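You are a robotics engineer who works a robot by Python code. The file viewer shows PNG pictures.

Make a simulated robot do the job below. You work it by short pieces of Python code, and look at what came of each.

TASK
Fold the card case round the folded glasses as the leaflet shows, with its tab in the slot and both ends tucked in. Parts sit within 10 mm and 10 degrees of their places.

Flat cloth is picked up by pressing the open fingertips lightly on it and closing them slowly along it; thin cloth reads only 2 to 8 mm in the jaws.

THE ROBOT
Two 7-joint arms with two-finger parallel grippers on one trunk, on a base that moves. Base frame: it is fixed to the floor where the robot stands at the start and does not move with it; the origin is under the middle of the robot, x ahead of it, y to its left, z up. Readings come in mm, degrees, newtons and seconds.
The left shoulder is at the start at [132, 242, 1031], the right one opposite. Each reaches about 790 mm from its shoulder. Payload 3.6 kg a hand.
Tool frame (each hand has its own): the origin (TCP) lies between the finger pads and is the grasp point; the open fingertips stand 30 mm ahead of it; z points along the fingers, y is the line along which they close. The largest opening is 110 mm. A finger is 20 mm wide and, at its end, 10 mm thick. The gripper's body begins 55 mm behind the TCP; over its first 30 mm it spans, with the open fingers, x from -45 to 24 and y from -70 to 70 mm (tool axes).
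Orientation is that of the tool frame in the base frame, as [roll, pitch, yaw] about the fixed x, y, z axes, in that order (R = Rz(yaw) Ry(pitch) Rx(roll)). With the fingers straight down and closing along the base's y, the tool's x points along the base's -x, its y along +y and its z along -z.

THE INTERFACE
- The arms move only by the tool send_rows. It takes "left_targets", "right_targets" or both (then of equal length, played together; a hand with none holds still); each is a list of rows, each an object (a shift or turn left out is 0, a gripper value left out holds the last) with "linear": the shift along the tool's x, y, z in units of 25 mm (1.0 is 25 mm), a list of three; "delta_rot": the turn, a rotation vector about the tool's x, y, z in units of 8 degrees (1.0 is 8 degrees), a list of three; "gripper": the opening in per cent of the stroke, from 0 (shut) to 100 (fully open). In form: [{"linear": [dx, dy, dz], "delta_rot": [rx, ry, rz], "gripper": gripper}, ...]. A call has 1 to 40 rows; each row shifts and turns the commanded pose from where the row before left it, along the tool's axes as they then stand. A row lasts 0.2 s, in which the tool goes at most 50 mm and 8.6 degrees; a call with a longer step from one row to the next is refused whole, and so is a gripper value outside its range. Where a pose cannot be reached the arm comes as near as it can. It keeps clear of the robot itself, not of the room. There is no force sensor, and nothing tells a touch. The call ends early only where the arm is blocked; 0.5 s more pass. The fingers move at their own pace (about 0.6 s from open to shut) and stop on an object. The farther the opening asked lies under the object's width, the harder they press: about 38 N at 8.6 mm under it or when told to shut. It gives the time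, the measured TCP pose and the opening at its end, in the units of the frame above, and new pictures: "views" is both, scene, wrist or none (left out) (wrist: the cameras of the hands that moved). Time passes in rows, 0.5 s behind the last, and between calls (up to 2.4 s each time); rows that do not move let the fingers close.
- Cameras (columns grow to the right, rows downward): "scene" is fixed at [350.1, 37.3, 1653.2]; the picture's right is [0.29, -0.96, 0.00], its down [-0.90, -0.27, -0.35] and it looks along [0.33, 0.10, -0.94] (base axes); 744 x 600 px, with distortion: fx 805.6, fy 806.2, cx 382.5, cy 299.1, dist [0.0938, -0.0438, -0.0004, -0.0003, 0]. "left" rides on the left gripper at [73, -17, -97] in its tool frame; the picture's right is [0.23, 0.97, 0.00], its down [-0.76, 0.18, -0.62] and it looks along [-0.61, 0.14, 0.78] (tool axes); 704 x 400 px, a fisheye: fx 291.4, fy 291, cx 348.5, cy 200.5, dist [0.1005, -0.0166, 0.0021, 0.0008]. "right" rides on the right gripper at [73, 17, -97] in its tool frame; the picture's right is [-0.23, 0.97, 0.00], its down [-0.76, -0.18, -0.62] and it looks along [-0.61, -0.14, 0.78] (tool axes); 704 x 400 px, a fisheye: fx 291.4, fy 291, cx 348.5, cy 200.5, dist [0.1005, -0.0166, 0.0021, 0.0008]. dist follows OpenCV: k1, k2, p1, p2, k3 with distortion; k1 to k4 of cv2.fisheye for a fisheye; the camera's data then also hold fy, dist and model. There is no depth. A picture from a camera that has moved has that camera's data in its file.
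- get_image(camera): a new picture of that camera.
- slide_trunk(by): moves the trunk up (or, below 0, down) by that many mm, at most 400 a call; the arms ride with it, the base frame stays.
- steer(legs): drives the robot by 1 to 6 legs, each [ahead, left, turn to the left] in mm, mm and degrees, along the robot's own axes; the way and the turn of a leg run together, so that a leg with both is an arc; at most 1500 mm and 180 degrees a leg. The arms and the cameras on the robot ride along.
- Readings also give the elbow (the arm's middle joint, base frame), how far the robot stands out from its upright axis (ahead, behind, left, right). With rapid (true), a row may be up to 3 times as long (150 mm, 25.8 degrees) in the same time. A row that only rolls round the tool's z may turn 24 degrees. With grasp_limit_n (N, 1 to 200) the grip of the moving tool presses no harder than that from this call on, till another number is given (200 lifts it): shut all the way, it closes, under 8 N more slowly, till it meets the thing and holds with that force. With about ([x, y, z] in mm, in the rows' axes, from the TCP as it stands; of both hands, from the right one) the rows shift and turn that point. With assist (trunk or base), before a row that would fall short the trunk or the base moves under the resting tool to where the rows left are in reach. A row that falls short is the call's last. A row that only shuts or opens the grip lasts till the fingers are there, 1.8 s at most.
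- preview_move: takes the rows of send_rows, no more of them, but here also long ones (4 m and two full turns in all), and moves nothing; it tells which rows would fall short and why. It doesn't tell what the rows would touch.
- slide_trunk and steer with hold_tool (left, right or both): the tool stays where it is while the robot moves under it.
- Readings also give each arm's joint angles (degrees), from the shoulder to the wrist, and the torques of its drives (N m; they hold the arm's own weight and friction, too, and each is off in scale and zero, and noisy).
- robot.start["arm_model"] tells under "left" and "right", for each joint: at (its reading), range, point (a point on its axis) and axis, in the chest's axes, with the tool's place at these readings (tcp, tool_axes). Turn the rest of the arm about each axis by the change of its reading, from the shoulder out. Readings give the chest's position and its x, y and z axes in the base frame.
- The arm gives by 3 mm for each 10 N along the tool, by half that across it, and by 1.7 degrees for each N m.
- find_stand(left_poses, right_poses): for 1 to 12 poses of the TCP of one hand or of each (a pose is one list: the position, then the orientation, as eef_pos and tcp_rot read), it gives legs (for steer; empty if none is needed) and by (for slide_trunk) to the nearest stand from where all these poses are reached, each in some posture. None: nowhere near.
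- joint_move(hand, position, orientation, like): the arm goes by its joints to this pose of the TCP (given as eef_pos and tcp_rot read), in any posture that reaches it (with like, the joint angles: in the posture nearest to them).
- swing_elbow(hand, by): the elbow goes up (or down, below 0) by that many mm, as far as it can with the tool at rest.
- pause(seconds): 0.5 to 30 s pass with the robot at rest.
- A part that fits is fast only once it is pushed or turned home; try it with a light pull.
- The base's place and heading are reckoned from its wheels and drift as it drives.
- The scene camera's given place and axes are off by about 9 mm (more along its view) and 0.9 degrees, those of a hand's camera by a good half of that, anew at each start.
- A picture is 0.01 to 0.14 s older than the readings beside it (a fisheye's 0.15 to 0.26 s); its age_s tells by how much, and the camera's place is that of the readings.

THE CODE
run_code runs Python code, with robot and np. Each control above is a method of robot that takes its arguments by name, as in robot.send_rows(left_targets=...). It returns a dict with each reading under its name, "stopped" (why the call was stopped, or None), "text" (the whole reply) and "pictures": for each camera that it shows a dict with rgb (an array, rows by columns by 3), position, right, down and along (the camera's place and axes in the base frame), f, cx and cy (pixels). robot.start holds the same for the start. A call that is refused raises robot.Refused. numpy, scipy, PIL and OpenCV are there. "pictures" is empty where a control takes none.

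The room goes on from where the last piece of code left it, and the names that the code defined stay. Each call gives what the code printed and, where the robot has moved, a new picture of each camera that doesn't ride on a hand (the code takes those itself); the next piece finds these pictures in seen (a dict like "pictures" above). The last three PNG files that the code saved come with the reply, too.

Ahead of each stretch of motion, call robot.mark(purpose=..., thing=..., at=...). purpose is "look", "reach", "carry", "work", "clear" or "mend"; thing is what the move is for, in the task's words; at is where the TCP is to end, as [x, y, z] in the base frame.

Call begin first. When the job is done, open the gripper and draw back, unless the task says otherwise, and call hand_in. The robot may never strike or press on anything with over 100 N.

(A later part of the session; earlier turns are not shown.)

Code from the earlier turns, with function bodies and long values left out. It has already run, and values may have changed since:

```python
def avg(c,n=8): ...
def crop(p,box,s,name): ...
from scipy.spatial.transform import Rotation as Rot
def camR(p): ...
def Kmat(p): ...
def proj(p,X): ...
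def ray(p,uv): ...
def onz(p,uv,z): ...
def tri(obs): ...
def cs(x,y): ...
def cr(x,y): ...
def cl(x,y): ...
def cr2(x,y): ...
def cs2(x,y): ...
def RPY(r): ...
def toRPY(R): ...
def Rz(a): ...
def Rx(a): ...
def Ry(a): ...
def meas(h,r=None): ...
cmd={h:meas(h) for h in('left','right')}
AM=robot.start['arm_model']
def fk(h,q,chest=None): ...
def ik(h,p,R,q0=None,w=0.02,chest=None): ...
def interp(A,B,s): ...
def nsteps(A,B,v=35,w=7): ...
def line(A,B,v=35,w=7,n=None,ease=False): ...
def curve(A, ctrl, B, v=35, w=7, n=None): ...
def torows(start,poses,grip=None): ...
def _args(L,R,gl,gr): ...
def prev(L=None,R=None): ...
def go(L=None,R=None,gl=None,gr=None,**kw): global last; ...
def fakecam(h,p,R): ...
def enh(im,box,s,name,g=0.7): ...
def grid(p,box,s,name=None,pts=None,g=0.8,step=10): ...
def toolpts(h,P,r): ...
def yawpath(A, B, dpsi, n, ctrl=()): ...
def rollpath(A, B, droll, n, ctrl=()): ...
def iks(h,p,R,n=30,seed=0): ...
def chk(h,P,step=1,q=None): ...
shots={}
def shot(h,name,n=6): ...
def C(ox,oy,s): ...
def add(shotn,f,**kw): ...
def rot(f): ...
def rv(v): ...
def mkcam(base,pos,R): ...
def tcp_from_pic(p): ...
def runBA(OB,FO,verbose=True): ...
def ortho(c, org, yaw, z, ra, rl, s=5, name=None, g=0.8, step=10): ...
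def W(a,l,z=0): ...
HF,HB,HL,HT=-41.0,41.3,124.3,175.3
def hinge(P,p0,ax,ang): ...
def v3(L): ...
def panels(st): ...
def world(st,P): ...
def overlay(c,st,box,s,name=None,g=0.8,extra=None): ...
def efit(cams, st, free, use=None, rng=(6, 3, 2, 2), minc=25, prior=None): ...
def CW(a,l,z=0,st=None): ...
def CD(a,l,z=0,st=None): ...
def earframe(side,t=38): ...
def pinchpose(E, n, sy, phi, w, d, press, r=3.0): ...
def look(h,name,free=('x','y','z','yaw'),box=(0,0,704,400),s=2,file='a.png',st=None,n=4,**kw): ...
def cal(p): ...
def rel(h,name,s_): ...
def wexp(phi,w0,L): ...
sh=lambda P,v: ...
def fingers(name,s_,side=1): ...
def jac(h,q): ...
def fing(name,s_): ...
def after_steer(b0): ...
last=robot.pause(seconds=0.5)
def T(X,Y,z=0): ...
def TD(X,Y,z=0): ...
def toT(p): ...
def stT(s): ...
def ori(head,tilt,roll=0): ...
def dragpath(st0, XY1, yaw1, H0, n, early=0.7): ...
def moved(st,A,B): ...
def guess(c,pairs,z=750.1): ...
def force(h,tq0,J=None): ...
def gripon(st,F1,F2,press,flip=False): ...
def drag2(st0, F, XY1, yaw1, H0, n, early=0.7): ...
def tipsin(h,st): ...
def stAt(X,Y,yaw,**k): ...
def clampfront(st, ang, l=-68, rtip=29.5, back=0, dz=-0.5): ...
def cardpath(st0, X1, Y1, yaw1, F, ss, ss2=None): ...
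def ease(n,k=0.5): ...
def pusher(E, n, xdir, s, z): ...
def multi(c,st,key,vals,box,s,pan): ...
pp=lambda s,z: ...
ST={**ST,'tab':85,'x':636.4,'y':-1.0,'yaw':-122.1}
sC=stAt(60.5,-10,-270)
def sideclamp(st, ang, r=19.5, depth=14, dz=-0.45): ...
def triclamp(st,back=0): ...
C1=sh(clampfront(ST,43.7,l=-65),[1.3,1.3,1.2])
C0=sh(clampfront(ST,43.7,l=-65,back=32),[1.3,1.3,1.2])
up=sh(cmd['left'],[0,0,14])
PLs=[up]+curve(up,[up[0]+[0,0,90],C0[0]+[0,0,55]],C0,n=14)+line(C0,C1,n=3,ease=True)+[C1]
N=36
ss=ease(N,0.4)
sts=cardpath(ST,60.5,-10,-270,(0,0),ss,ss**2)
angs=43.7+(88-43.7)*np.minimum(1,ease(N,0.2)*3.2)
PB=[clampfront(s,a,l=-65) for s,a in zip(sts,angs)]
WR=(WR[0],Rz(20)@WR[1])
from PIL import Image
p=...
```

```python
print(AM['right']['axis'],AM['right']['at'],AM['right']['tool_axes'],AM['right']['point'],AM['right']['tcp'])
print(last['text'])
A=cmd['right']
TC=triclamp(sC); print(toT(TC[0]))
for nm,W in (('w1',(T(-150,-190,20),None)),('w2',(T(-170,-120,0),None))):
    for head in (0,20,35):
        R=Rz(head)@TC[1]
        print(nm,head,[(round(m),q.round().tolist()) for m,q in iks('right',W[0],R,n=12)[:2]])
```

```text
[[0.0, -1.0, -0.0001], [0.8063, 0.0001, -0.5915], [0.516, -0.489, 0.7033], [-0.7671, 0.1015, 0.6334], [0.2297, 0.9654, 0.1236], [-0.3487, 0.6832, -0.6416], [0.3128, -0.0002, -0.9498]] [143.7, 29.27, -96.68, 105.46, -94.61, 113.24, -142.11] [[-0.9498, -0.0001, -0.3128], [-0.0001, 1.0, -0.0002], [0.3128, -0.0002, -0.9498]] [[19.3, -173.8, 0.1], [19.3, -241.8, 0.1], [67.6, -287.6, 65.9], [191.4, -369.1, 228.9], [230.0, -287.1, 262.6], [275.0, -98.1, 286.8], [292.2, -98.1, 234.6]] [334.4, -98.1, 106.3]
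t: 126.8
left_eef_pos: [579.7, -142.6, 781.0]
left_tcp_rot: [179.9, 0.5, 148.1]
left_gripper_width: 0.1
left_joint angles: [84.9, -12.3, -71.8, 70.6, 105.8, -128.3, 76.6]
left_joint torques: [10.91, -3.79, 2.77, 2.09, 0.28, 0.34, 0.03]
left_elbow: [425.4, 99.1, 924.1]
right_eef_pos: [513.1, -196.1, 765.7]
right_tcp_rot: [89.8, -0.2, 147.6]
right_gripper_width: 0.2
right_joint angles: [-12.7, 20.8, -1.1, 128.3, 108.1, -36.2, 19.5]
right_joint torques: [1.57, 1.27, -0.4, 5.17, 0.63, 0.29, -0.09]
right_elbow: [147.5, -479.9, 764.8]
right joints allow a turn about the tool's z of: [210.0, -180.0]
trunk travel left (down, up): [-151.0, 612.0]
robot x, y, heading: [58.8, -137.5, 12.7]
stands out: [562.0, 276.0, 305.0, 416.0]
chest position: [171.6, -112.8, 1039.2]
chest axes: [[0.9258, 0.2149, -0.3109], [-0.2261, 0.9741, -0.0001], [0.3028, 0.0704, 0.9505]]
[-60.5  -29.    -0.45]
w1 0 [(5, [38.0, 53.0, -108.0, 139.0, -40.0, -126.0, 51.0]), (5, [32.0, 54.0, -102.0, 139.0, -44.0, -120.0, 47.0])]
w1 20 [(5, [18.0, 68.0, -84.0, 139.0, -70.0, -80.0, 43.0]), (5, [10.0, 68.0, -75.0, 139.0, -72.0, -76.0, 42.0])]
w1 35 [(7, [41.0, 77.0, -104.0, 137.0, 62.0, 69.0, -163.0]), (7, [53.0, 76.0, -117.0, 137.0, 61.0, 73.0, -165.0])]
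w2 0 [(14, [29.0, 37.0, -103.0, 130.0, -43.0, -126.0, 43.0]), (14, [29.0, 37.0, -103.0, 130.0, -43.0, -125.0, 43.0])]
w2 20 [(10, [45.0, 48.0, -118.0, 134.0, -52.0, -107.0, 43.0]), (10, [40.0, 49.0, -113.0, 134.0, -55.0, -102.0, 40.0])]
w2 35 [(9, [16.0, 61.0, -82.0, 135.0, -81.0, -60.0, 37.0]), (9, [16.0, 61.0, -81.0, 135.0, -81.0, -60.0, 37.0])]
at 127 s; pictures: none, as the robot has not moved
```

```python
RB=(A[0]-A[1][:,2]*70,A[1]); qb,e,er=ik('right',*RB); print('retreat',toT(RB[0]).round(),qb.round(),e)
PC=triclamp(sC,70)
def handpts(p,R,w=20):
    return np.array([p+R@v for v in ([0,0,30],[73,17,-97],[-45,70,-70],[-45,-70,-70],[24,70,-70],[24,-70,-70],[0,0,-190])])
for q0 in ([40,20,-91,116,-31,-115,33],[1,8,-52,116,-75,-60,4],[15,15,-70,118,-55,-85,15]):
    q1,e,er=ik('right',*PC,q0); print('q1',q1.round(),round(e,1),round(er,1))
    for s in np.linspace(0,1,9):
        p,R,P=fk('right',qb+(q1-qb)*s); H=handpts(p,R)
        print('  tip',toT(H[0]).round(),'cam',toT(H[1]).round(),'wrist',toT(P[5]).round(),'elbow',toT(P[3]).round())
```

```text
retreat [-110. -204.   15.] [-25.  19.  12. 130. 126. -48.  10.] 0.004855362225401581
q1 [  32.   20.  -97.  119.  -38. -122.   34.] 0.0 0.0
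  tip [ -89. -183.   15.] cam [-230. -221.   32.] wrist [-244. -338.   15.] elbow [-532. -345.   49.]
  tip [-116.  -90.  -34.] cam [-241. -163.  -11.] wrist [-220. -280.    4.] elbow [-502. -339.   27.]
  tip [-150.  -26.  -85.] cam [-254. -125.  -48.] wrist [-204. -221.    2.] elbow [-471. -333.    9.]
  tip [-175.    2. -135.] cam [-260. -105.  -79.] wrist [-201. -165.    6.] elbow [-439. -328.   -4.]
  tip [-177.    2. -171.] cam [-254.  -99.  -97.] wrist [-209. -114.   13.] elbow [-408. -323.  -13.]
  tip [-153.  -13. -180.] cam [-239. -100.  -98.] wrist [-228.  -73.   18.] elbow [-376. -319.  -19.]
  tip [-116.  -27. -151.] cam [-223. -101.  -81.] wrist [-255.  -44.   19.] elbow [-345. -316.  -20.]
  tip [-91. -32. -86.] cam [-217. -101.  -51.] wrist [-288.  -29.   13.] elbow [-314. -315.  -18.]
  tip [-101.  -29.   -0.] cam [-227. -102.  -17.] wrist [-321.  -29.   -0.] elbow [-284. -316.  -12.]
q1 [ -7.  11. -59. 119. -84. -67.  11.] 0.0 0.0
  tip [ -89. -183.   15.] cam [-230. -221.   32.] wrist [-244. -338.   15.] elbow [-532. -345.   49.]
  tip [-107. -133.  -58.] cam [-243. -182.  -28.] wrist [-240. -299.   -2.] elbow [-524. -336.   40.]
  tip [-126. -103. -122.] cam [-256. -160.  -80.] wrist [-239. -258.  -14.] elbow [-517. -327.   31.]
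  tip [-138.  -91. -170.] cam [-263. -151. -119.] wrist [-242. -216.  -21.] elbow [-509. -318.   23.]
  tip [-137.  -90. -194.] cam [-261. -150. -140.] wrist [-249. -174.  -24.] elbow [-502. -308.   16.]
  tip [-123.  -91. -190.] cam [-249. -150. -140.] wrist [-260. -133.  -23.] elbow [-495. -299.   10.]
  tip [-103.  -84. -154.] cam [-233. -144. -118.] wrist [-276.  -94.  -18.] elbow [-487. -291.    5.]
  tip [-90. -63. -88.] cam [-222. -128.  -75.] wrist [-296.  -59.  -10.] elbow [-480. -283.    0.]
  tip [-100.  -29.   -0.] cam [-227. -102.  -17.] wrist [-321.  -29.   -0.] elbow [-473. -275.   -4.]
q1 [ 10.  18. -75. 119. -64. -91.  17.] 0.0 0.0
  tip [ -89. -183.   15.] cam [-230. -221.   32.] wrist [-244. -338.   15.] elbow [-532. -345.   49.]
  tip [-110. -114.  -48.] cam [-242. -175.  -22.] wrist [-231. -292.    1.] elbow [-514. -340.   34.]
  tip [-135.  -69. -109.] cam [-254. -146.  -69.] wrist [-223. -244.   -7.] elbow [-496. -334.   21.]
  tip [-151.  -50. -158.] cam [-260. -133. -105.] wrist [-222. -196.  -11.] elbow [-478. -329.   11.]
  tip [-149.  -49. -188.] cam [-254. -131. -125.] wrist [-228. -151.  -10.] elbow [-460. -323.    1.]
  tip [-131.  -55. -189.] cam [-240. -131. -125.] wrist [-242. -110.   -7.] elbow [-442. -319.   -6.]
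  tip [-104.  -58. -156.] cam [-223. -128. -104.] wrist [-262.  -75.   -4.] elbow [-425. -315.  -12.]
  tip [-87. -48. -89.] cam [-216. -117.  -65.] wrist [-289.  -48.   -1.] elbow [-407. -312.  -17.]
  tip [-101.  -29.   -0.] cam [-227. -102.  -17.] wrist [-321.  -29.   -0.] elbow [-389. -309.  -20.]
at 127 s; pictures: none, as the robot has not moved
```

```python
PC=triclamp(sC,78)
q1,e,er=ik('right',*PC,[10,18,-75,119,-64,-91,17]); print(q1.round(),e,er)
qb,e,er=ik('right',*RB)
def jp(s):
    q=qb+(q1-qb)*s
    q[5]=np.interp(s,[0,0.25,0.5,0.75,1],[qb[5],-30,-25,-40,q1[5]])
    q[5]=(1-s)**3*qb[5]+3*s*(1-s)**2*(-15)+3*s*s*(1-s)*(-5)+s**3*q1[5]
    q[3]+=4*s*(1-s)*8
    return q
PR=[]
N=30
for s in ease(N,0.3):
    p,R,P=fk('right',jp(s)); PR.append((p,R))
# remove model offset at the ends
p0,R0,_=fk('right',qb)
for (p,R),s in list(zip(PR,ease(N,0.3)))[::2]:
    H=handpts(p,R); print(jp(s).round(),'tip',toT(H[0]).round(),'cam',toT(H[1]).round())
print(max(np.degrees(Rot.from_matrix(a[1].T@b[1]).magnitude()) for a,b in zip(PR[:-1],PR[1:])))
PRa=line(A,RB,n=5,ease=True)
prev(None,PRa+PR+line(PC,triclamp(sC),n=4))
```

```text
[  9.  19. -76. 120. -65. -91.  17.] 0.00017877434523091073 4.244000866324204e-05
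[-24.  19.  10. 131. 122. -46.  11.] tip [ -85. -173.   10.] cam [-226. -210.   28.]
[-22.  19.   5. 132. 111. -41.  11.] tip [ -77. -153.    3.] cam [-219. -187.   20.]
[-20.  19.  -0. 132. 100. -36.  11.] tip [ -70. -132.   -1.] cam [-213. -163.   12.]
[-18.  19.  -6. 133.  88. -31.  12.] tip [ -64. -108.   -3.] cam [-209. -139.    4.]
[-16.  19. -12. 134.  74. -28.  12.] tip [-62. -83.  -1.] cam [-206. -115.   -4.]
[-13.  19. -18. 134.  60. -25.  13.] tip [-64. -55.   1.] cam [-206.  -91.  -14.]
[-10.  19. -25. 133.  45. -24.  13.] tip [-70. -24.   1.] cam [-208.  -71.  -25.]
[ -8.  19. -32. 133.  31. -25.  14.] tip [-80.   5.  -3.] cam [-211.  -54.  -38.]
[ -5.  19. -39. 132.  16. -28.  14.] tip [-92.  31. -14.] cam [-214.  -43.  -52.]
[ -3.  19. -46. 130.   1. -33.  15.] tip [-103.   49.  -31.] cam [-216.  -40.  -66.]
[ -0.  19. -52. 129. -13. -41.  16.] tip [-109.   55.  -49.] cam [-215.  -44.  -75.]
[  2.  19. -58. 127. -26. -50.  16.] tip [-109.   48.  -61.] cam [-213.  -55.  -77.]
[  4.  19. -64. 125. -39. -61.  16.] tip [-104.   31.  -62.] cam [-211.  -70.  -69.]
[  6.  19. -69. 123. -50. -73.  17.] tip [-100.    8.  -47.] cam [-215.  -84.  -52.]
[  8.  19. -74. 121. -60. -85.  17.] tip [-103.  -17.  -18.] cam [-227.  -97.  -29.]
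9.185744004397831
right hand would fall short: row 28, 29, 30, 31, 32, 33, 34, 35, 36, 37, 38, 39 (row 28: the arm would meet the robot's body; short by 5.0 mm and 10.0 degrees; another posture of the arm reaches the last pose; with assist the robot looks for a place from which the rows are in reach)
at 127 s; pictures: scene
```

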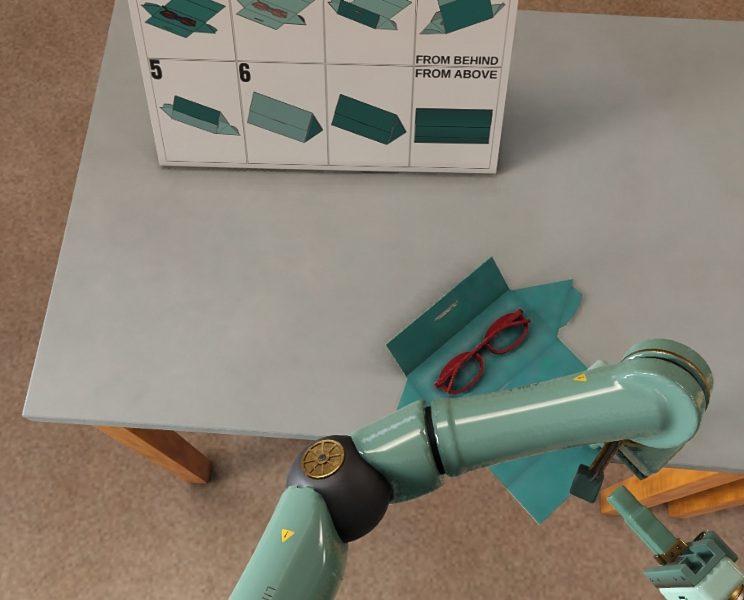

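```python
def rpath(PC,N=30,q0=[10,18,-75,119,-64,-91,17],c1=-15,c2=-5,bump=0):
    q1,e,er=ik('right',*PC,q0)
    def jp(s):
        q=qb+(q1-qb)*s
        q[5]=(1-s)**3*qb[5]+3*s*(1-s)**2*c1+3*s*s*(1-s)*c2+s**3*q1[5]
        q[3]+=4*s*(1-s)*bump
        return q
    return [fk('right',jp(s))[:2] for s in ease(N,0.3)],q1
def pv(L,R):
    a,n=_args(L,R,None,None); r=robot.preview_move(**a); return r['text'].split('\n')[0]
for Yc in (-10,-50,-80,-110):
    s_=stAt(60.5,Yc,-270); PC=triclamp(s_,75)
    P,q1=rpath(PC,24,q0=[20,25,-80,125,-55,-90,17])
    print(Yc,q1.round(),pv(None,[RB]+P+[triclamp(s_),triclamp(s_,60),sideclamp(s_,44,depth=-60),sideclamp(s_,44),sideclamp(s_,80),sideclamp(s_,120)]))
```

```text
-10 [ 14.  19. -80. 120. -60. -97.  20.] right hand would fall short: row 20, 21, 22, 23, 24, 25, 26, 27, 28, 29, 30, 31 (row 20: the arm would meet the robot's body; short by 2.0 mm and 3.0 degrees; another posture of the arm reaches the last pose; with assist the robot looks for a place from which the rows are in reach)
-50 [ 13.  27. -79. 125. -59. -97.  22.] right hand would fall short: row 21, 22, 23, 24, 25, 26, 27, 28, 29, 30, 31 (row 21: the arm would meet the robot's body; short by 9.0 mm and 8.0 degrees; another posture of the arm reaches the last pose; with assist the robot looks for a place from which the rows are in reach)
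-80 [ 12.  33. -78. 128. -59. -96.  25.] right hand would fall short: row 22, 24, 25, 26, 27, 28 (row 22: the arm would meet the robot's body; short by 19.0 mm and 11.0 degrees; another posture of the arm reaches the last pose; with assist the robot looks for a place from which the rows are in reach)
-110 [ 12.  39. -77. 130. -59. -96.  28.] right hand would fall short: row 23, 25 (row 23: the arm would meet the robot's body; short by 6.0 mm and 3.0 degrees; another posture of the arm reaches the last pose; with assist the robot looks for a place from which the rows are in reach)
at 127 s; pictures: scene
```

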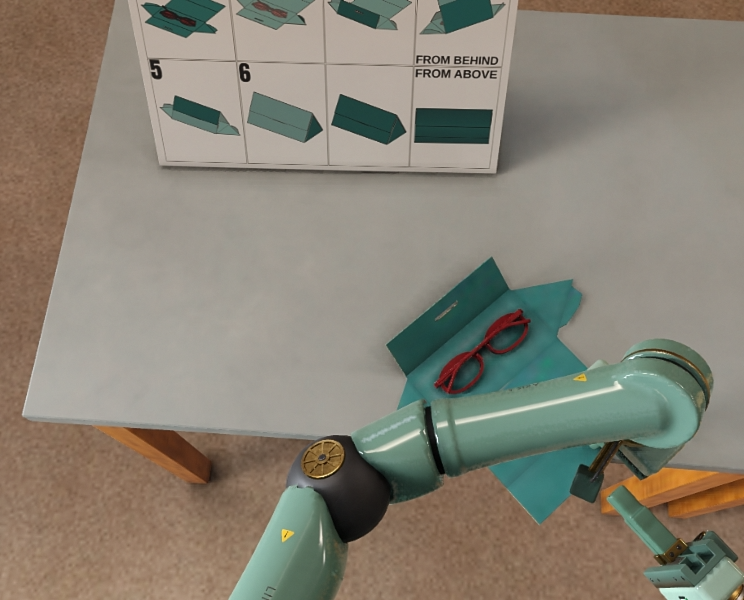

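```python
def pv(L,R):
    a,n=_args(L,R,None,None); r=robot.preview_move(**a); t=r['text'].split('\n')[0]; return t[:230]
for Yc in (-10,-30):
  for back in (15,35):
    s_=stAt(60.5,Yc,-270); W=sh(triclamp(s_,back),TD(0,-140-(Yc-19),0))
    P,q1=rpath(W,20,q0=[20,35,-80,130,-55,-90,25],c1=-20,c2=-10)
    print(Yc,back,q1.round(),pv(None,[RB]+P+line(W,triclamp(s_,back),n=5)+[triclamp(s_),triclamp(s_,15),sideclamp(s_,44,depth=-10),sideclamp(s_,44),sideclamp(s_,80),sideclamp(s_,120)]))
for p,R in P[::2]:
    H=handpts(p,R); print('tip',toT(H[0]).round(),'cam',toT(H[1]).round(),'wr',toT(H[-1]).round())
```

```text
-10 15 [ 20.  41. -73. 129. -50. -92.  27.] right hand would fall short: row 23 (row 23: the arm would meet the robot's body; short by 8.0 mm and 0.0 degrees; another posture of the arm reaches the last pose; with assist the robot looks for a place from which the rows are i
-10 35 [ 17.  41. -74. 130. -53. -94.  28.] right hand would fall short: row 23, 25, 26 (row 23: the arm would meet the robot's body; short by 9.0 mm and 0.0 degrees; another posture of the arm reaches the last pose; with assist the robot looks for a place from which the ro
-30 15 [ 20.  41. -73. 129. -50. -92.  27.] right hand would fall short: row 24 (row 24: the arm would meet the robot's body; short by 16.0 mm and 0.0 degrees; another posture of the arm reaches the last pose; with assist the robot looks for a place from which the rows are 
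-30 35 [ 17.  41. -74. 130. -53. -94.  28.] right hand would fall short: row 23, 25, 26 (row 23: the arm would meet the robot's body; short by 4.0 mm and 0.0 degrees; another posture of the arm reaches the last pose; with assist the robot looks for a place from which the ro
tip [ -83. -170.    4.] cam [-224. -208.   24.] wr [-238. -326.   13.]
tip [ -72. -142.  -15.] cam [-213. -180.    6.] wr [-225. -298.   12.]
tip [ -64. -112.  -29.] cam [-206. -151.  -13.] wr [-215. -267.   11.]
tip [-64. -78. -39.] cam [-204. -125.  -34.] wr [-210. -235.   12.]
tip [-73. -45. -50.] cam [-207. -107.  -56.] wr [-211. -205.   13.]
tip [-88. -22. -67.] cam [-210. -104.  -79.] wr [-219. -179.   13.]
tip [-96. -19. -89.] cam [-206. -117.  -97.] wr [-232. -159.   12.]
tip [ -89.  -41. -101.] cam [-195. -144.  -98.] wr [-248. -147.    9.]
tip [-72. -79. -83.] cam [-184. -175.  -76.] wr [-264. -141.    6.]
tip [ -62. -121.  -33.] cam [-185. -202.  -38.] wr [-279. -139.    1.]
at 127 s; pictures: scene
```

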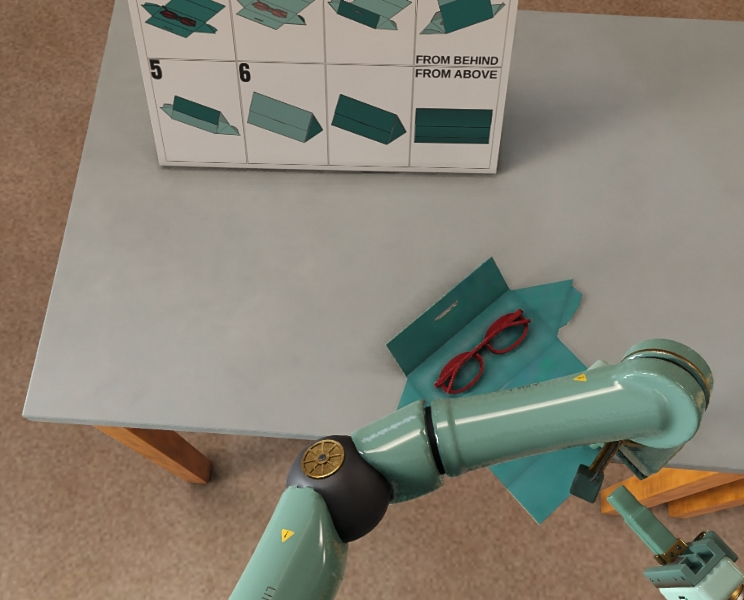

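```python
def triclamp2(st,back=0,head=45):
    z=CD(np.sin(np.radians(head)),-np.cos(np.radians(head)),0,st); y=np.array([0,0,1.]); x=np.cross(y,z)
    return CW(-4,97,-0.45,st)-z*(30+back),np.c_[x,y,z]
RW=(T(-112,-195,0),A[1])
L1=PLs[:15]+[PLs[14]]*2
R1=curve(A,[A[0]-A[1][:,2]*45],RW,n=8); R1=R1+[RW]*(len(L1)-len(R1))
print(pv(L1,R1)); print(toT(triclamp2(sC)[0]),np.round(toRPY(triclamp2(sC)[1]),1),np.round(toRPY(A[1]),1))
robot.mark(purpose='reach',thing='slot flap of the card case',at=[float(v) for v in PLs[-1][0]])
go(L1,R1,gl=[0,0]+[22]*(len(L1)-2),gr=[0,0,0]+[26]*(len(L1)-3))
s1,c=look('left','ff2',free=('x','y','yaw','front'),file='a.png')
print(stT(s1)); s1r=rel('left','ff2',s1); print(stT(s1r))
```

```text
every row is in reach
[-57.71 -35.21  -0.45] [ 90.    0.  147.8] [ 90.   -0.  147.7]
left at [638.6 123.  813. ] err [-1.  -2.6 -1. ] [-0.2 -0.3  0.2] w 22.2 q [89.3, 9.9, -48.8, 32.2, 152.6, -149.3, 40.7] tq [19.0, -0.58, 2.73, 4.07, 0.55, 0.57, 0.08]
right at [ 472.  -247.8  750. ] err [ 1.5  1.5 -0.1] [ 0.3  0.3 -0.1] w 25.9 q [-24.4, 18.4, 9.1, 127.9, 126.7, -46.8, 6.6] tq [-1.17, 1.94, -0.19, 4.99, 0.76, 0.1, -0.12]
t 130.4 chest [172.5, -112.4, 1039.0]
fit n [183] med 0.19 {'x': 635.74, 'y': -3.76, 'yaw': -122.47, 'front': 44.06}
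(array([103.5,   7.8,   0. ]), np.float64(-135.27))
(array([105.6,   9.6,  -0.1]), np.float64(-135.27))
at 130 s; pictures: scene, a.png
```

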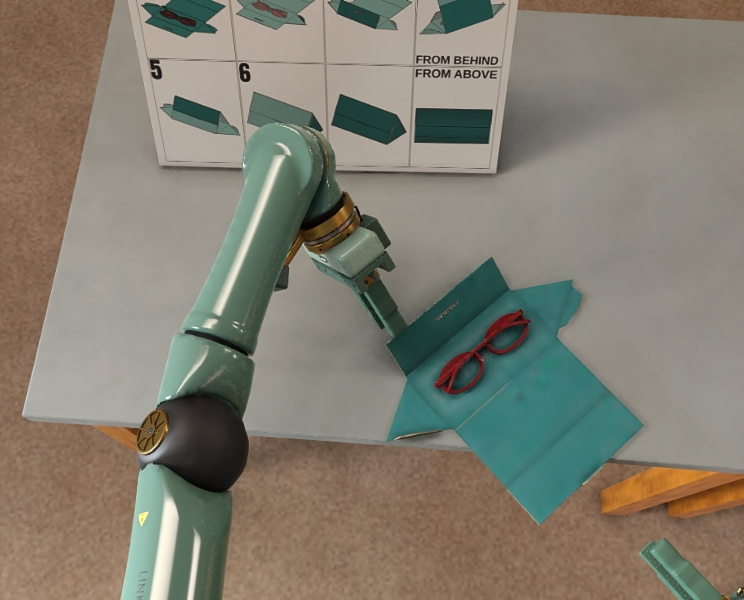

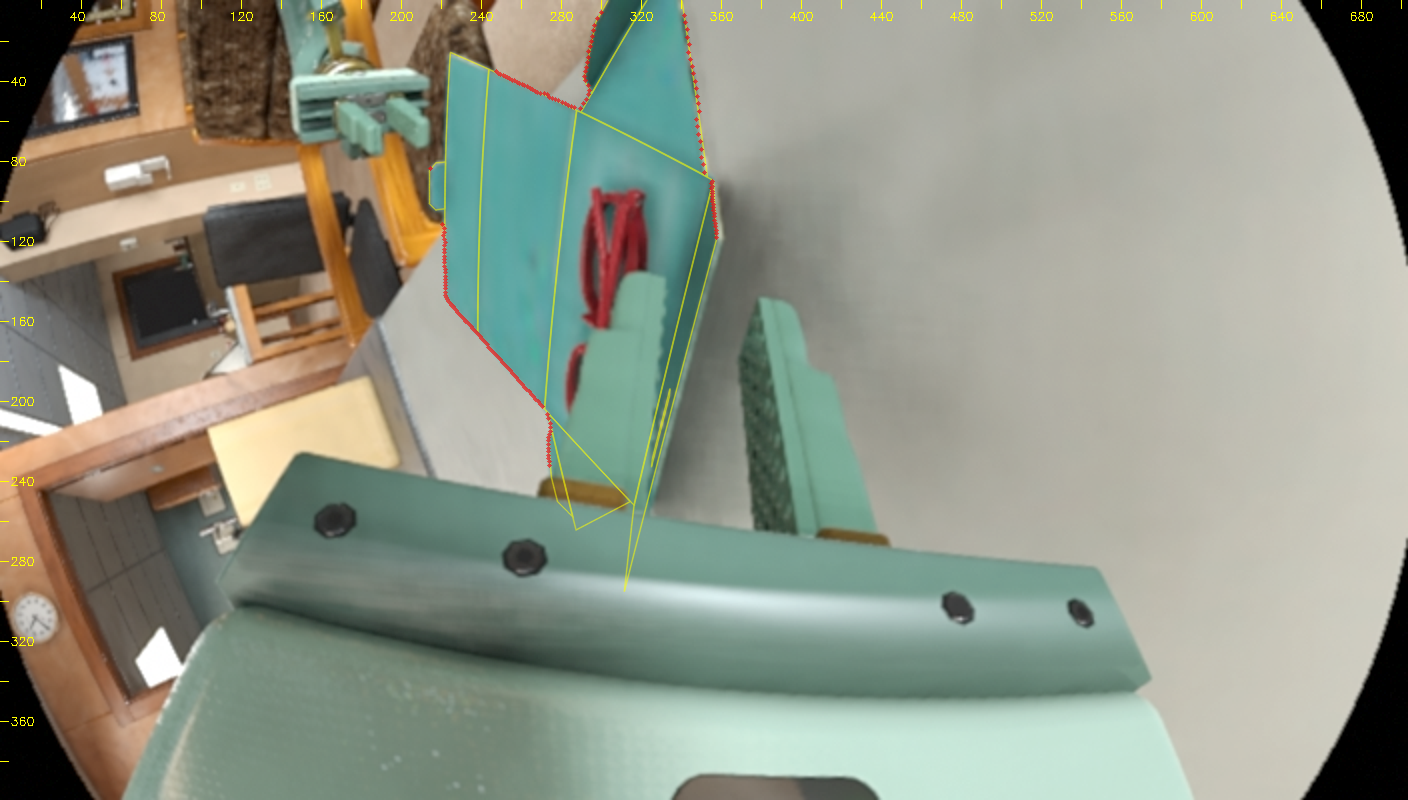

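```python
S0=dict(s1r); S0['z']=750.1+0.4
C1=clampfront(S0,44.0,l=-65); print(C1[0],PLs[-1][0])
P=line(cmd['left'],C1,n=4,ease=True)+[C1]
robot.mark(purpose='reach',thing='slot flap of the card case',at=[float(v) for v in C1[0]])
go(P,None,gl=[18,14,12,10,8])
s2,c=look('left','ff3',free=('x','y','yaw','front'),file='a.png',box=(230,40,470,280),s=4,st=s1)
s2r=rel('left','ff3',s2); print(stT(s2r)); fing('ff3',s2)
p=shots['ff3']; a,R=tcp_from_pic(p)
f=np.radians(s2['front']); nrm=CD(np.sin(f),0,np.cos(f),s2); print('tcp off flap plane',(a-CW(HF,0,-0.45,s2))@nrm)
```

```text
[627.57 104.03 791.33] [627.28 106.01 791.91]
left at [626.5 103.3 790.2] err [-1.1 -0.7 -1.1] [-0.1 -0.4 -0. ] w 8.2 q [84.0, 11.2, -47.9, 41.5, 147.9, -143.8, 40.8] tq [18.11, -0.77, 3.13, 3.71, 0.72, 0.42, 0.06]
t 132.2 chest [172.4, -112.3, 1039.0]
fit n [178] med 0.47 {'x': 636.64, 'y': -4.04, 'yaw': -122.7, 'front': 42.49}
(array([103.6,   8.1,  -0.7]), np.float64(-135.5))
pad corners in card frame [[-61.6, -54.8, 24.2], [-61.5, -74.8, 24.0], [-67.3, -54.8, 18.3], [-67.2, -74.8, 18.1]]
tcp off flap plane 0.8689329524660138
at 132 s; pictures: scene, a.png
```

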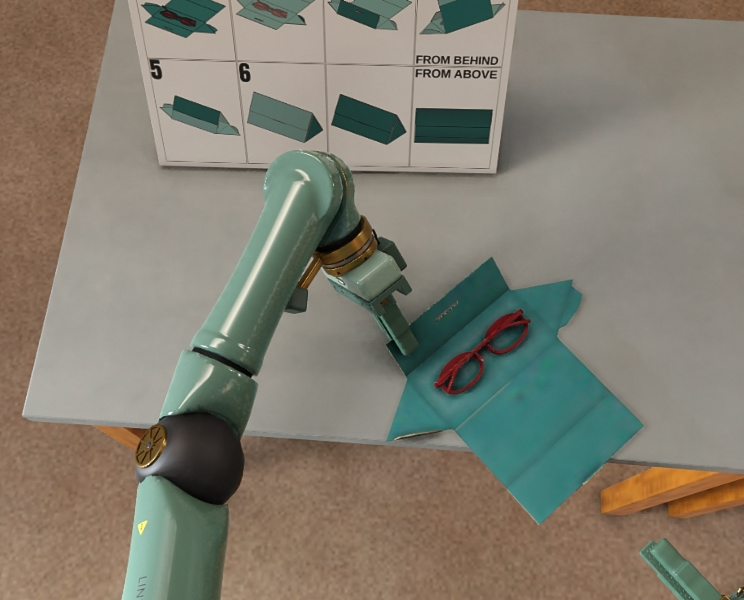

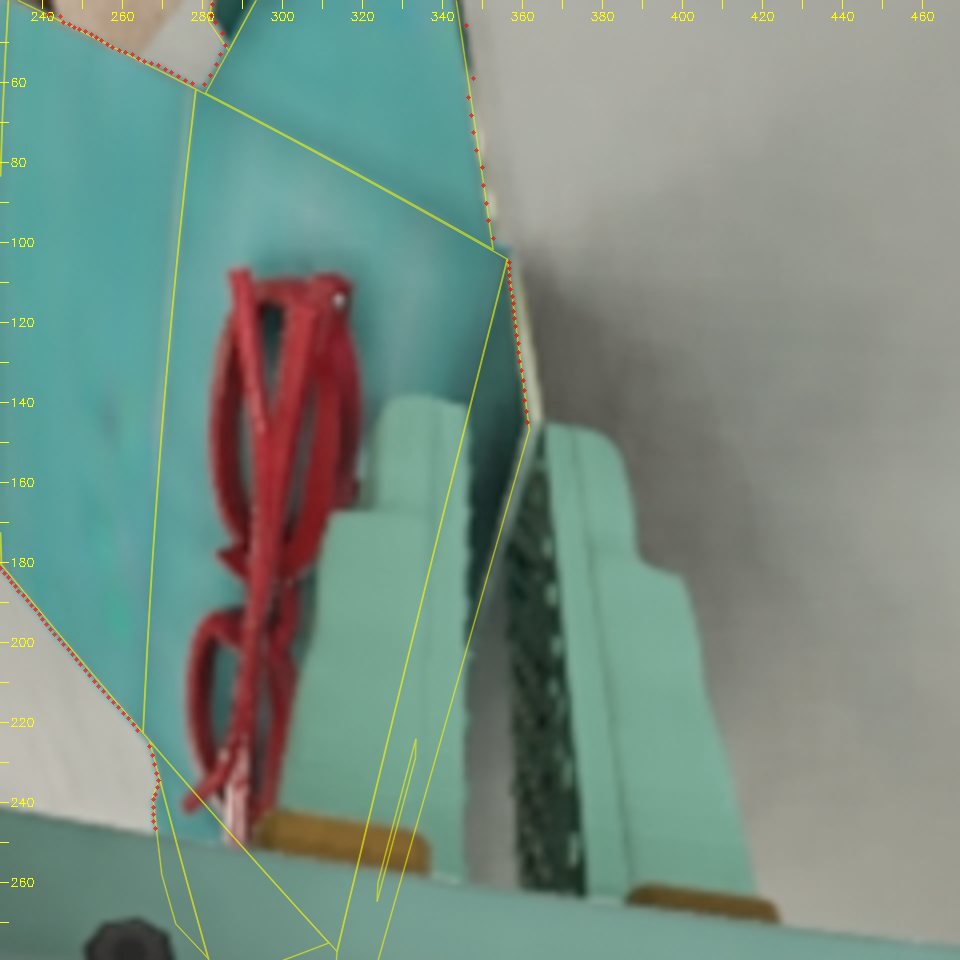

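```python
robot.mark(purpose='reach',thing='slot flap of the card case',at=[float(v) for v in C1[0]])
go([C1],None,gl=0,grasp_limit_n=7)
s2,c=look('left','ff4',free=('x','y','z','yaw'),file='a.png',st={**s1,'front':44},use=['back','lid','endL','endR'])
p=shots['ff4']; a,R=tcp_from_pic(p); print('pic tcp - cmd',a-C1[0],'reading-cmd',meas('left')[0]-C1[0]); fing('ff4',s2)
print(np.degrees(Rot.from_matrix(R@C1[1].T).as_rotvec()))
```

```text
left at [626.8 103.3 790.1] err [-0.8 -0.7 -1.2] [-0.3 -0.1 -0. ] w 1.3 q [84.2, 10.9, -48.0, 40.7, 148.1, -144.0, 40.7] tq [17.9, -0.9, 2.73, 3.5, 0.35, 0.18, -0.01]
t 132.8 chest [172.2, -112.4, 1039.1]
fit n [132] med 0.16 {'x': 635.59, 'y': -1.66, 'z': 751.47, 'yaw': -122.56}
pic tcp - cmd [-0.04 -1.17  0.52] reading-cmd [-0.77 -0.73 -1.23]
pad corners in card frame [[-61.7, -52.9, 20.1], [-61.6, -72.9, 20.0], [-62.6, -52.9, 19.2], [-62.5, -72.9, 19.1]]
[-0.33 -0.11  0.01]
at 133 s; pictures: scene, a.png
```

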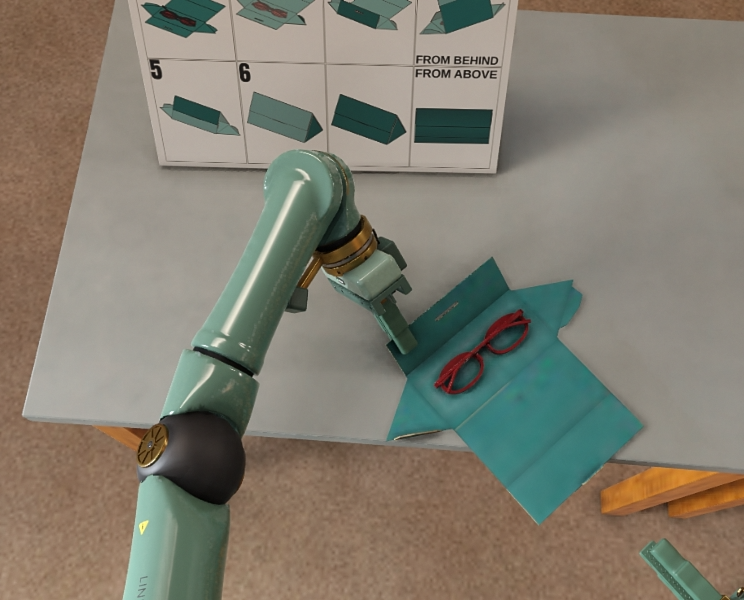

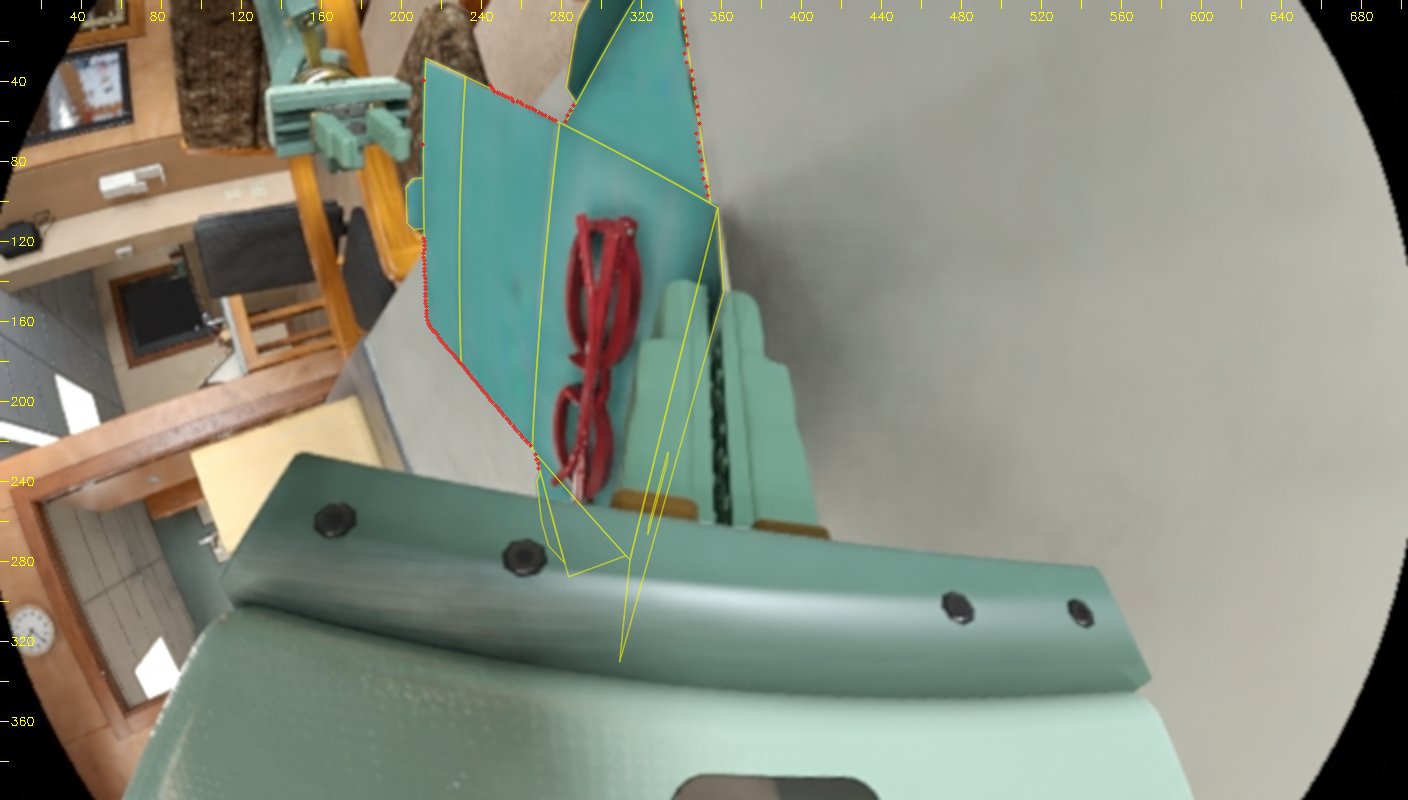

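```python
sCz=dict(sC); sCz['z']=750.9
n=len(sts); PB2=[]; sts2=[]
d0={k:S0[k]-ST[k] for k in ('x','y','yaw')}
angs=44+(88-44)*np.clip(np.arange(1,n+1)/13,0,1)
for i,s in enumerate(sts):
    w=1-(i+1)/n; s_={k:s[k]+d0[k]*w for k in d0}; s_['z']=750.5+0.4*min(1,(i+1)/10); sts2.append(s_)
    PB2.append(clampfront(s_,angs[i],l=-65))
print(max(np.degrees(Rot.from_matrix(a[1].T@b[1]).magnitude()) for a,b in zip([C1]+PB2[:-1],PB2)), sts2[-1])
PB2=PB2+[PB2[-1]]*4
R2=[RW]*25+curve(RW,[triclamp2(sC,130)[0]],triclamp2(sC,45),n=13)+[triclamp2(sC,45)]*2
print(len(PB2),len(R2),pv(PB2,R2))
for i in range(26,40,2): 
    tip=R2[i][0]+R2[i][1][:,2]*30; s_=sts2[min(i,35)]; print(i,np.linalg.norm(tip[:2]-[s_['x'],s_['y']]).round(),toT(CW(0,149,0,s_)).round(),toT(tip).round())
```

```text
5.497234447715368 {'x': np.float64(597.7755531268153), 'y': np.float64(-30.688339364737146), 'yaw': np.float64(-257.2), 'z': 750.9}
40 40 every row is in reach
26 235.0 [-54. -73.   1.] [ -97. -160.   -0.]
28 222.0 [-66. -57.   1.] [-104. -139.   -0.]
30 204.0 [-76. -42.   1.] [-105. -113.   -0.]
32 181.0 [-82. -28.   1.] [-97. -86.  -0.]
34 157.0 [-87. -15.   1.] [-85. -65.  -0.]
36 139.0 [-88. -10.   1.] [-73. -50.  -0.]
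38 134.0 [-88. -10.   1.] [-68. -46.  -0.]
at 133 s; pictures: scene
```

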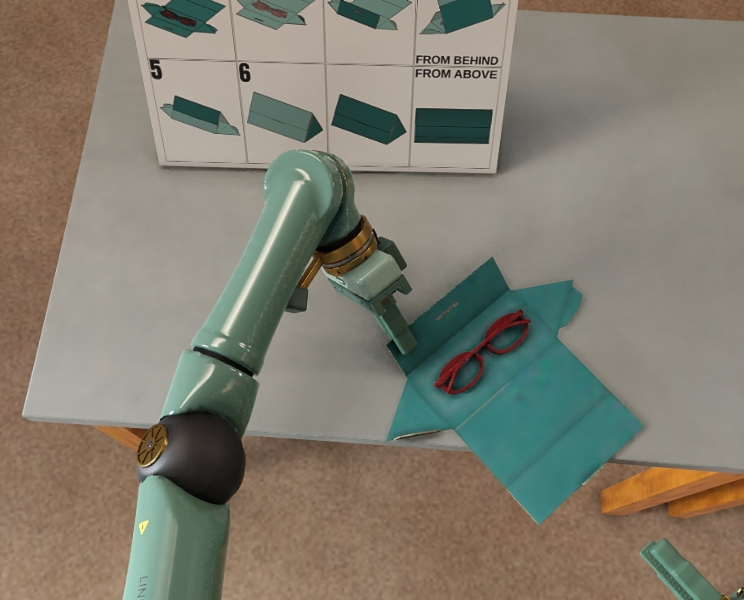

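```python
robot.mark(purpose='carry',thing='card case blank',at=[float(v) for v in PB2[-1][0]])
go(PB2,R2,gl=0,gr=26,grasp_limit_n=25)
s3,c=look('left','t1',free=('x','y','z','yaw'),file='a.png',st={**sCz,'front':88,'earR':89,'tab':85},use=['back','lid','endL','earL'])
print(stT(s3)); fing('t1',s3)
s4,c4=look('right','t1r',free=None,file='b.png',st=s3)
```

```text
left at [670.3 -58.4 809. ] err [-0.4 -0.1 -0.9] [ 0.  -0.1  0.1] w 1.0 q [86.9, -15.4, -50.5, 49.1, 93.6, -137.2, -78.6] tq [16.0, -3.04, 2.9, 4.06, 0.02, -0.02, 0.06]
right at [ 466.3 -117.6  750.8] err [2.2 1.9 1.1] [ 0.3  0.3 -0.2] w 25.9 q [-15.9, 7.1, -11.9, 129.0, 91.6, -35.9, 17.5] tq [0.14, -0.82, -2.34, 5.48, 0.65, 0.22, -0.05]
t 141.0 chest [172.2, -112.6, 1036.0]
fit n [120] med 0.12 {'x': 600.33, 'y': -30.85, 'z': 752.44, 'yaw': -257.04}
(array([ 63. , -10.7,   2.3]), np.float64(90.16))
pad corners in card frame [[-41.5, -52.4, 29.2], [-41.5, -72.4, 29.3], [-42.5, -52.4, 29.2], [-42.5, -72.4, 29.2]]
at 141 s; pictures: scene, a.png, b.png
```

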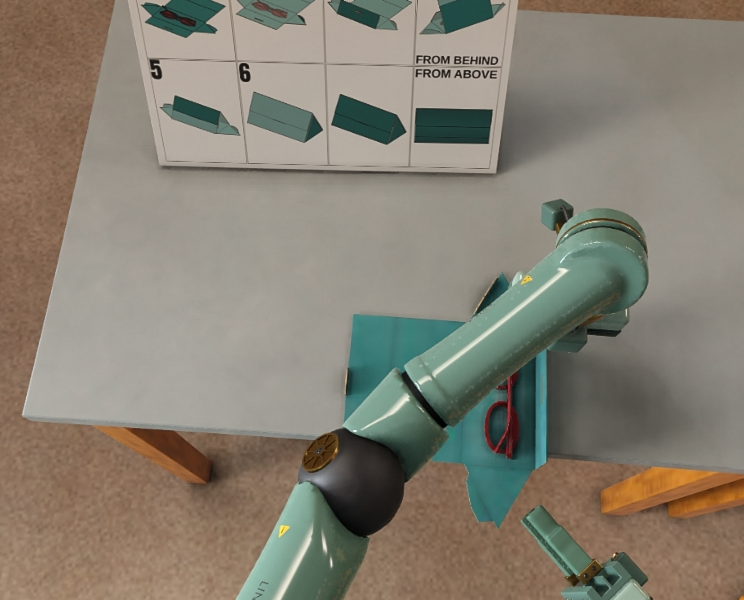

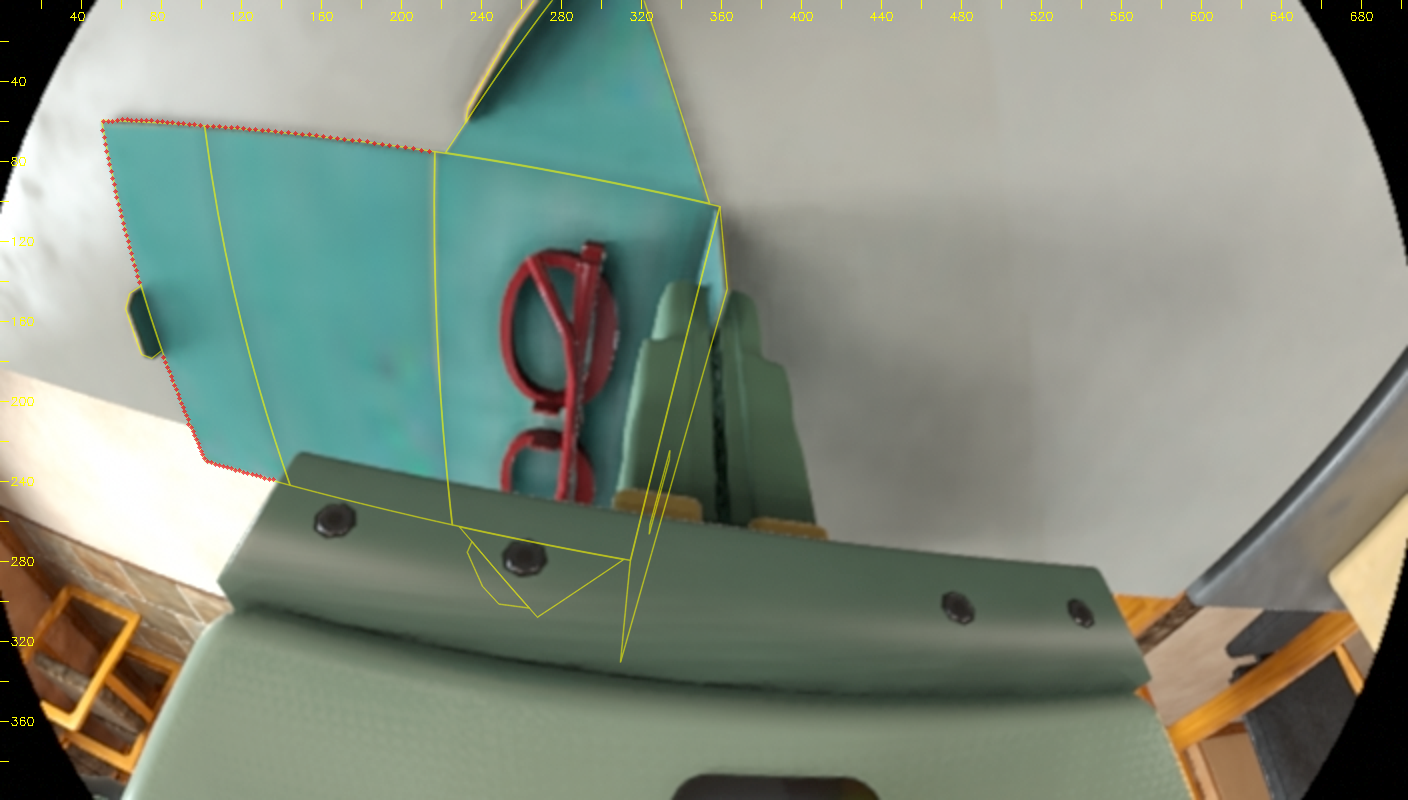

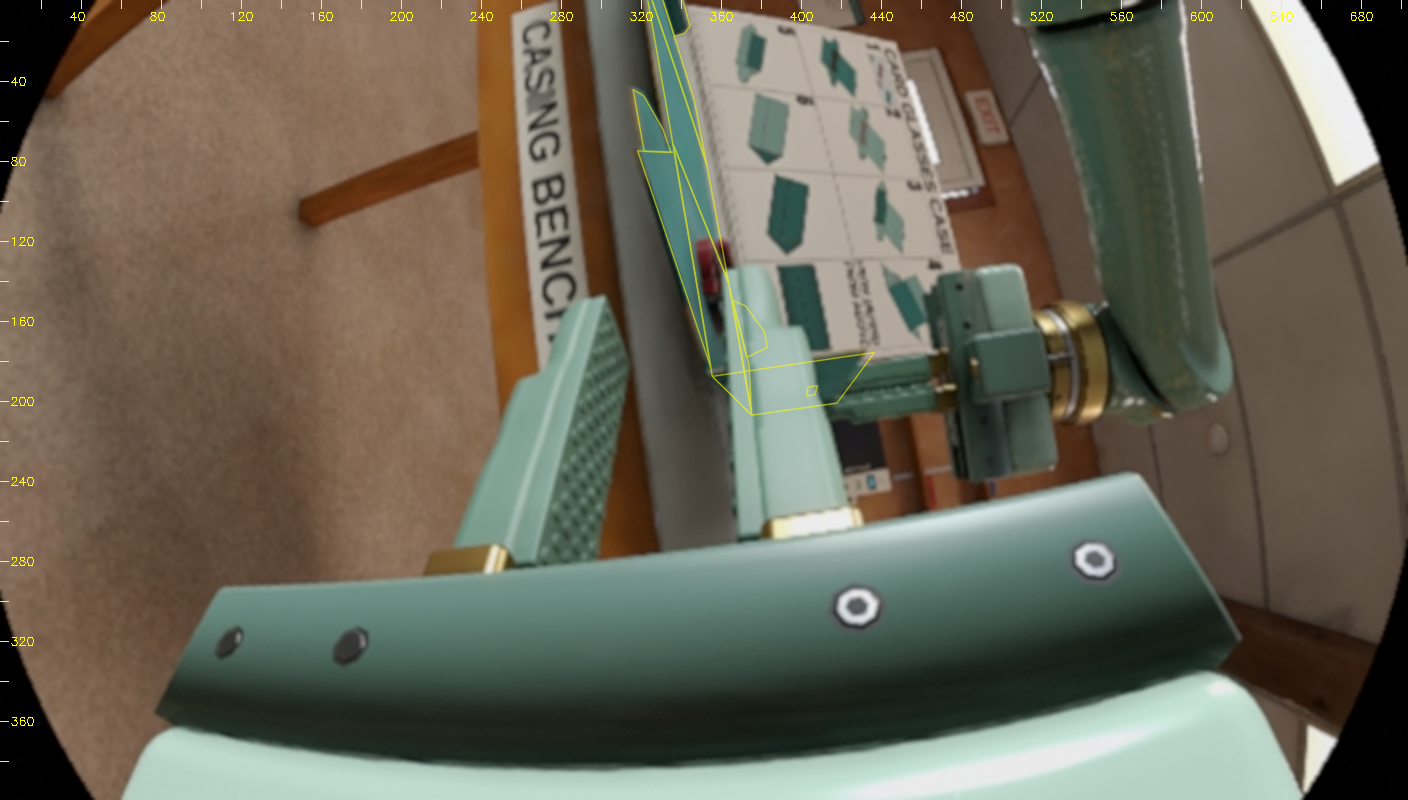

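```python
ST={**s3,'front':88,'earR':89,'tab':85}
ortho(c,(ST['x'],ST['y']),ST['yaw'],ST['z']+2,(-50,50),(-90,60),s=6,name='a.png')
sp=shot('scene','sc5',4); cs=cal(sp)
ss_,e=efit(cs,{**ST,'z':750.5},['x','y','yaw'],use=['back','lid','endL','earL'])
print(stT(ss_))
ortho(cs,(ss_['x'],ss_['y']),ss_['yaw'],753,(-60,60),(-20,160),s=5,name='c.png')
overlay(c4,ST,(280,20,420,220),5,'b.png')
a,R=tcp_from_pic(shots['t1r']); print(a-cmd['right'][0])
```

```text
fit n [163] med 0.15 {'x': 601.41, 'y': -30.57, 'yaw': -257.17}
(array([ 64.1, -10.7,   0.4]), np.float64(90.03))
[0.97 1.12 1.72]
at 141 s; pictures: a.png, c.png, b.png
```

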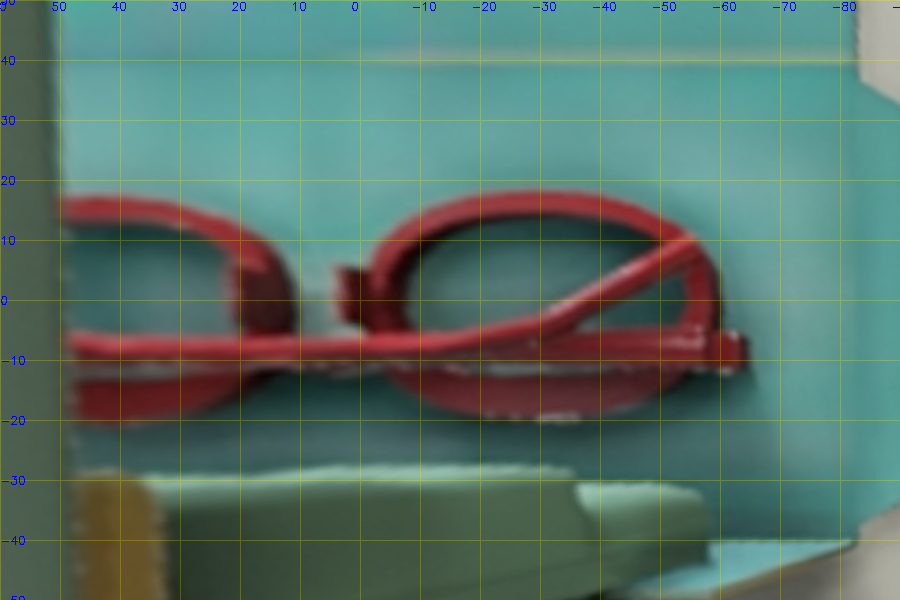

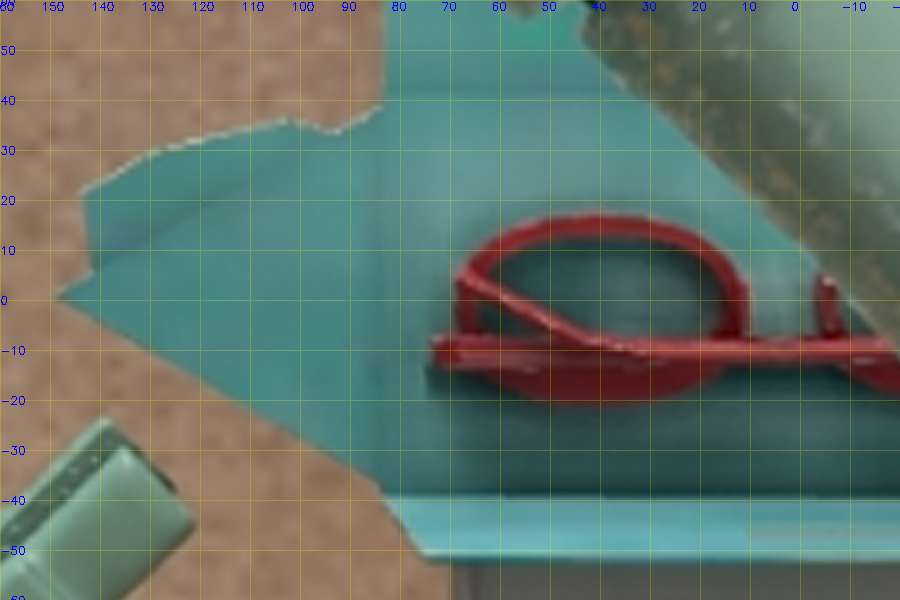

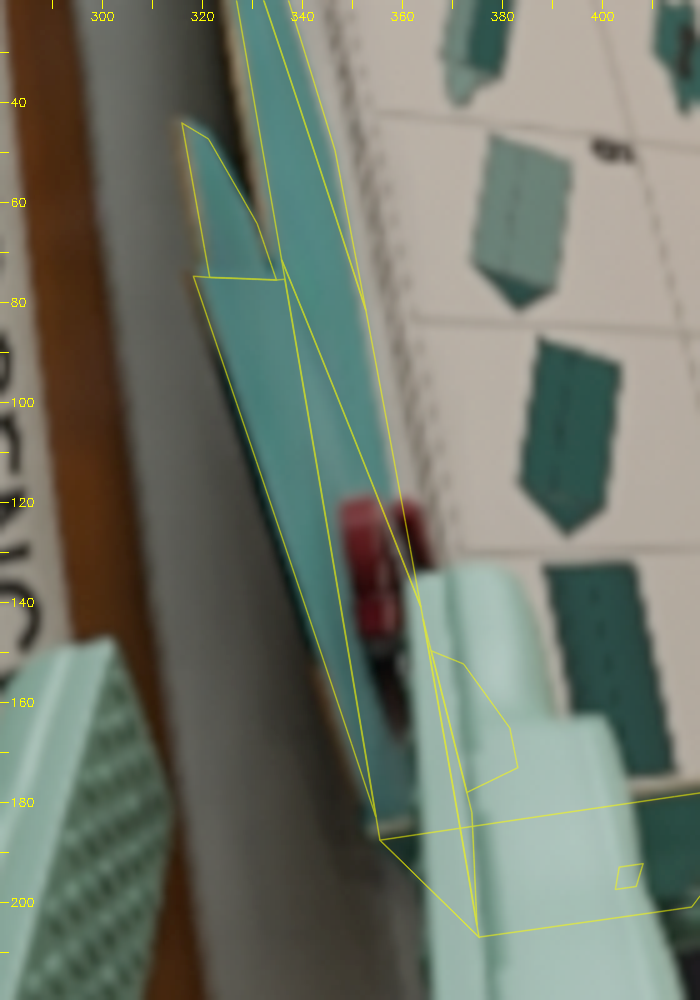

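```python
SR={**ST,'x':600.8-1.0,'y':-30.7-1.1,'z':749.85}
TC=triclamp2(SR)
P=line(cmd['right'],TC,n=4,ease=True)+[TC]
robot.mark(purpose='reach',thing='end triangle of the card case',at=[float(v) for v in TC[0]])
go(None,P,gr=[22,18,14,10,8])
s4,c4=look('right','t2r',free=None,file='b.png',st=ST,box=(280,20,420,220),s=5)
fing('t2r',ST)
```

```text
right at [490.4 -80.9 749.1] err [ 0.1  2.  -0.3] [ 0.2  0.2 -0.1] w 7.7 q [-8.8, 1.9, -14.7, 124.1, 82.7, -37.4, 23.9] tq [0.9, -3.04, -3.16, 5.57, 0.66, 0.39, -0.12]
t 143.0 chest [170.7, -112.7, 1037.5]
pad corners in card frame [[-10.9, 89.4, -5.6], [3.2, 103.5, -5.5], [-11.0, 89.4, 2.1], [3.2, 103.5, 2.2]]
at 143 s; pictures: scene, b.png
```

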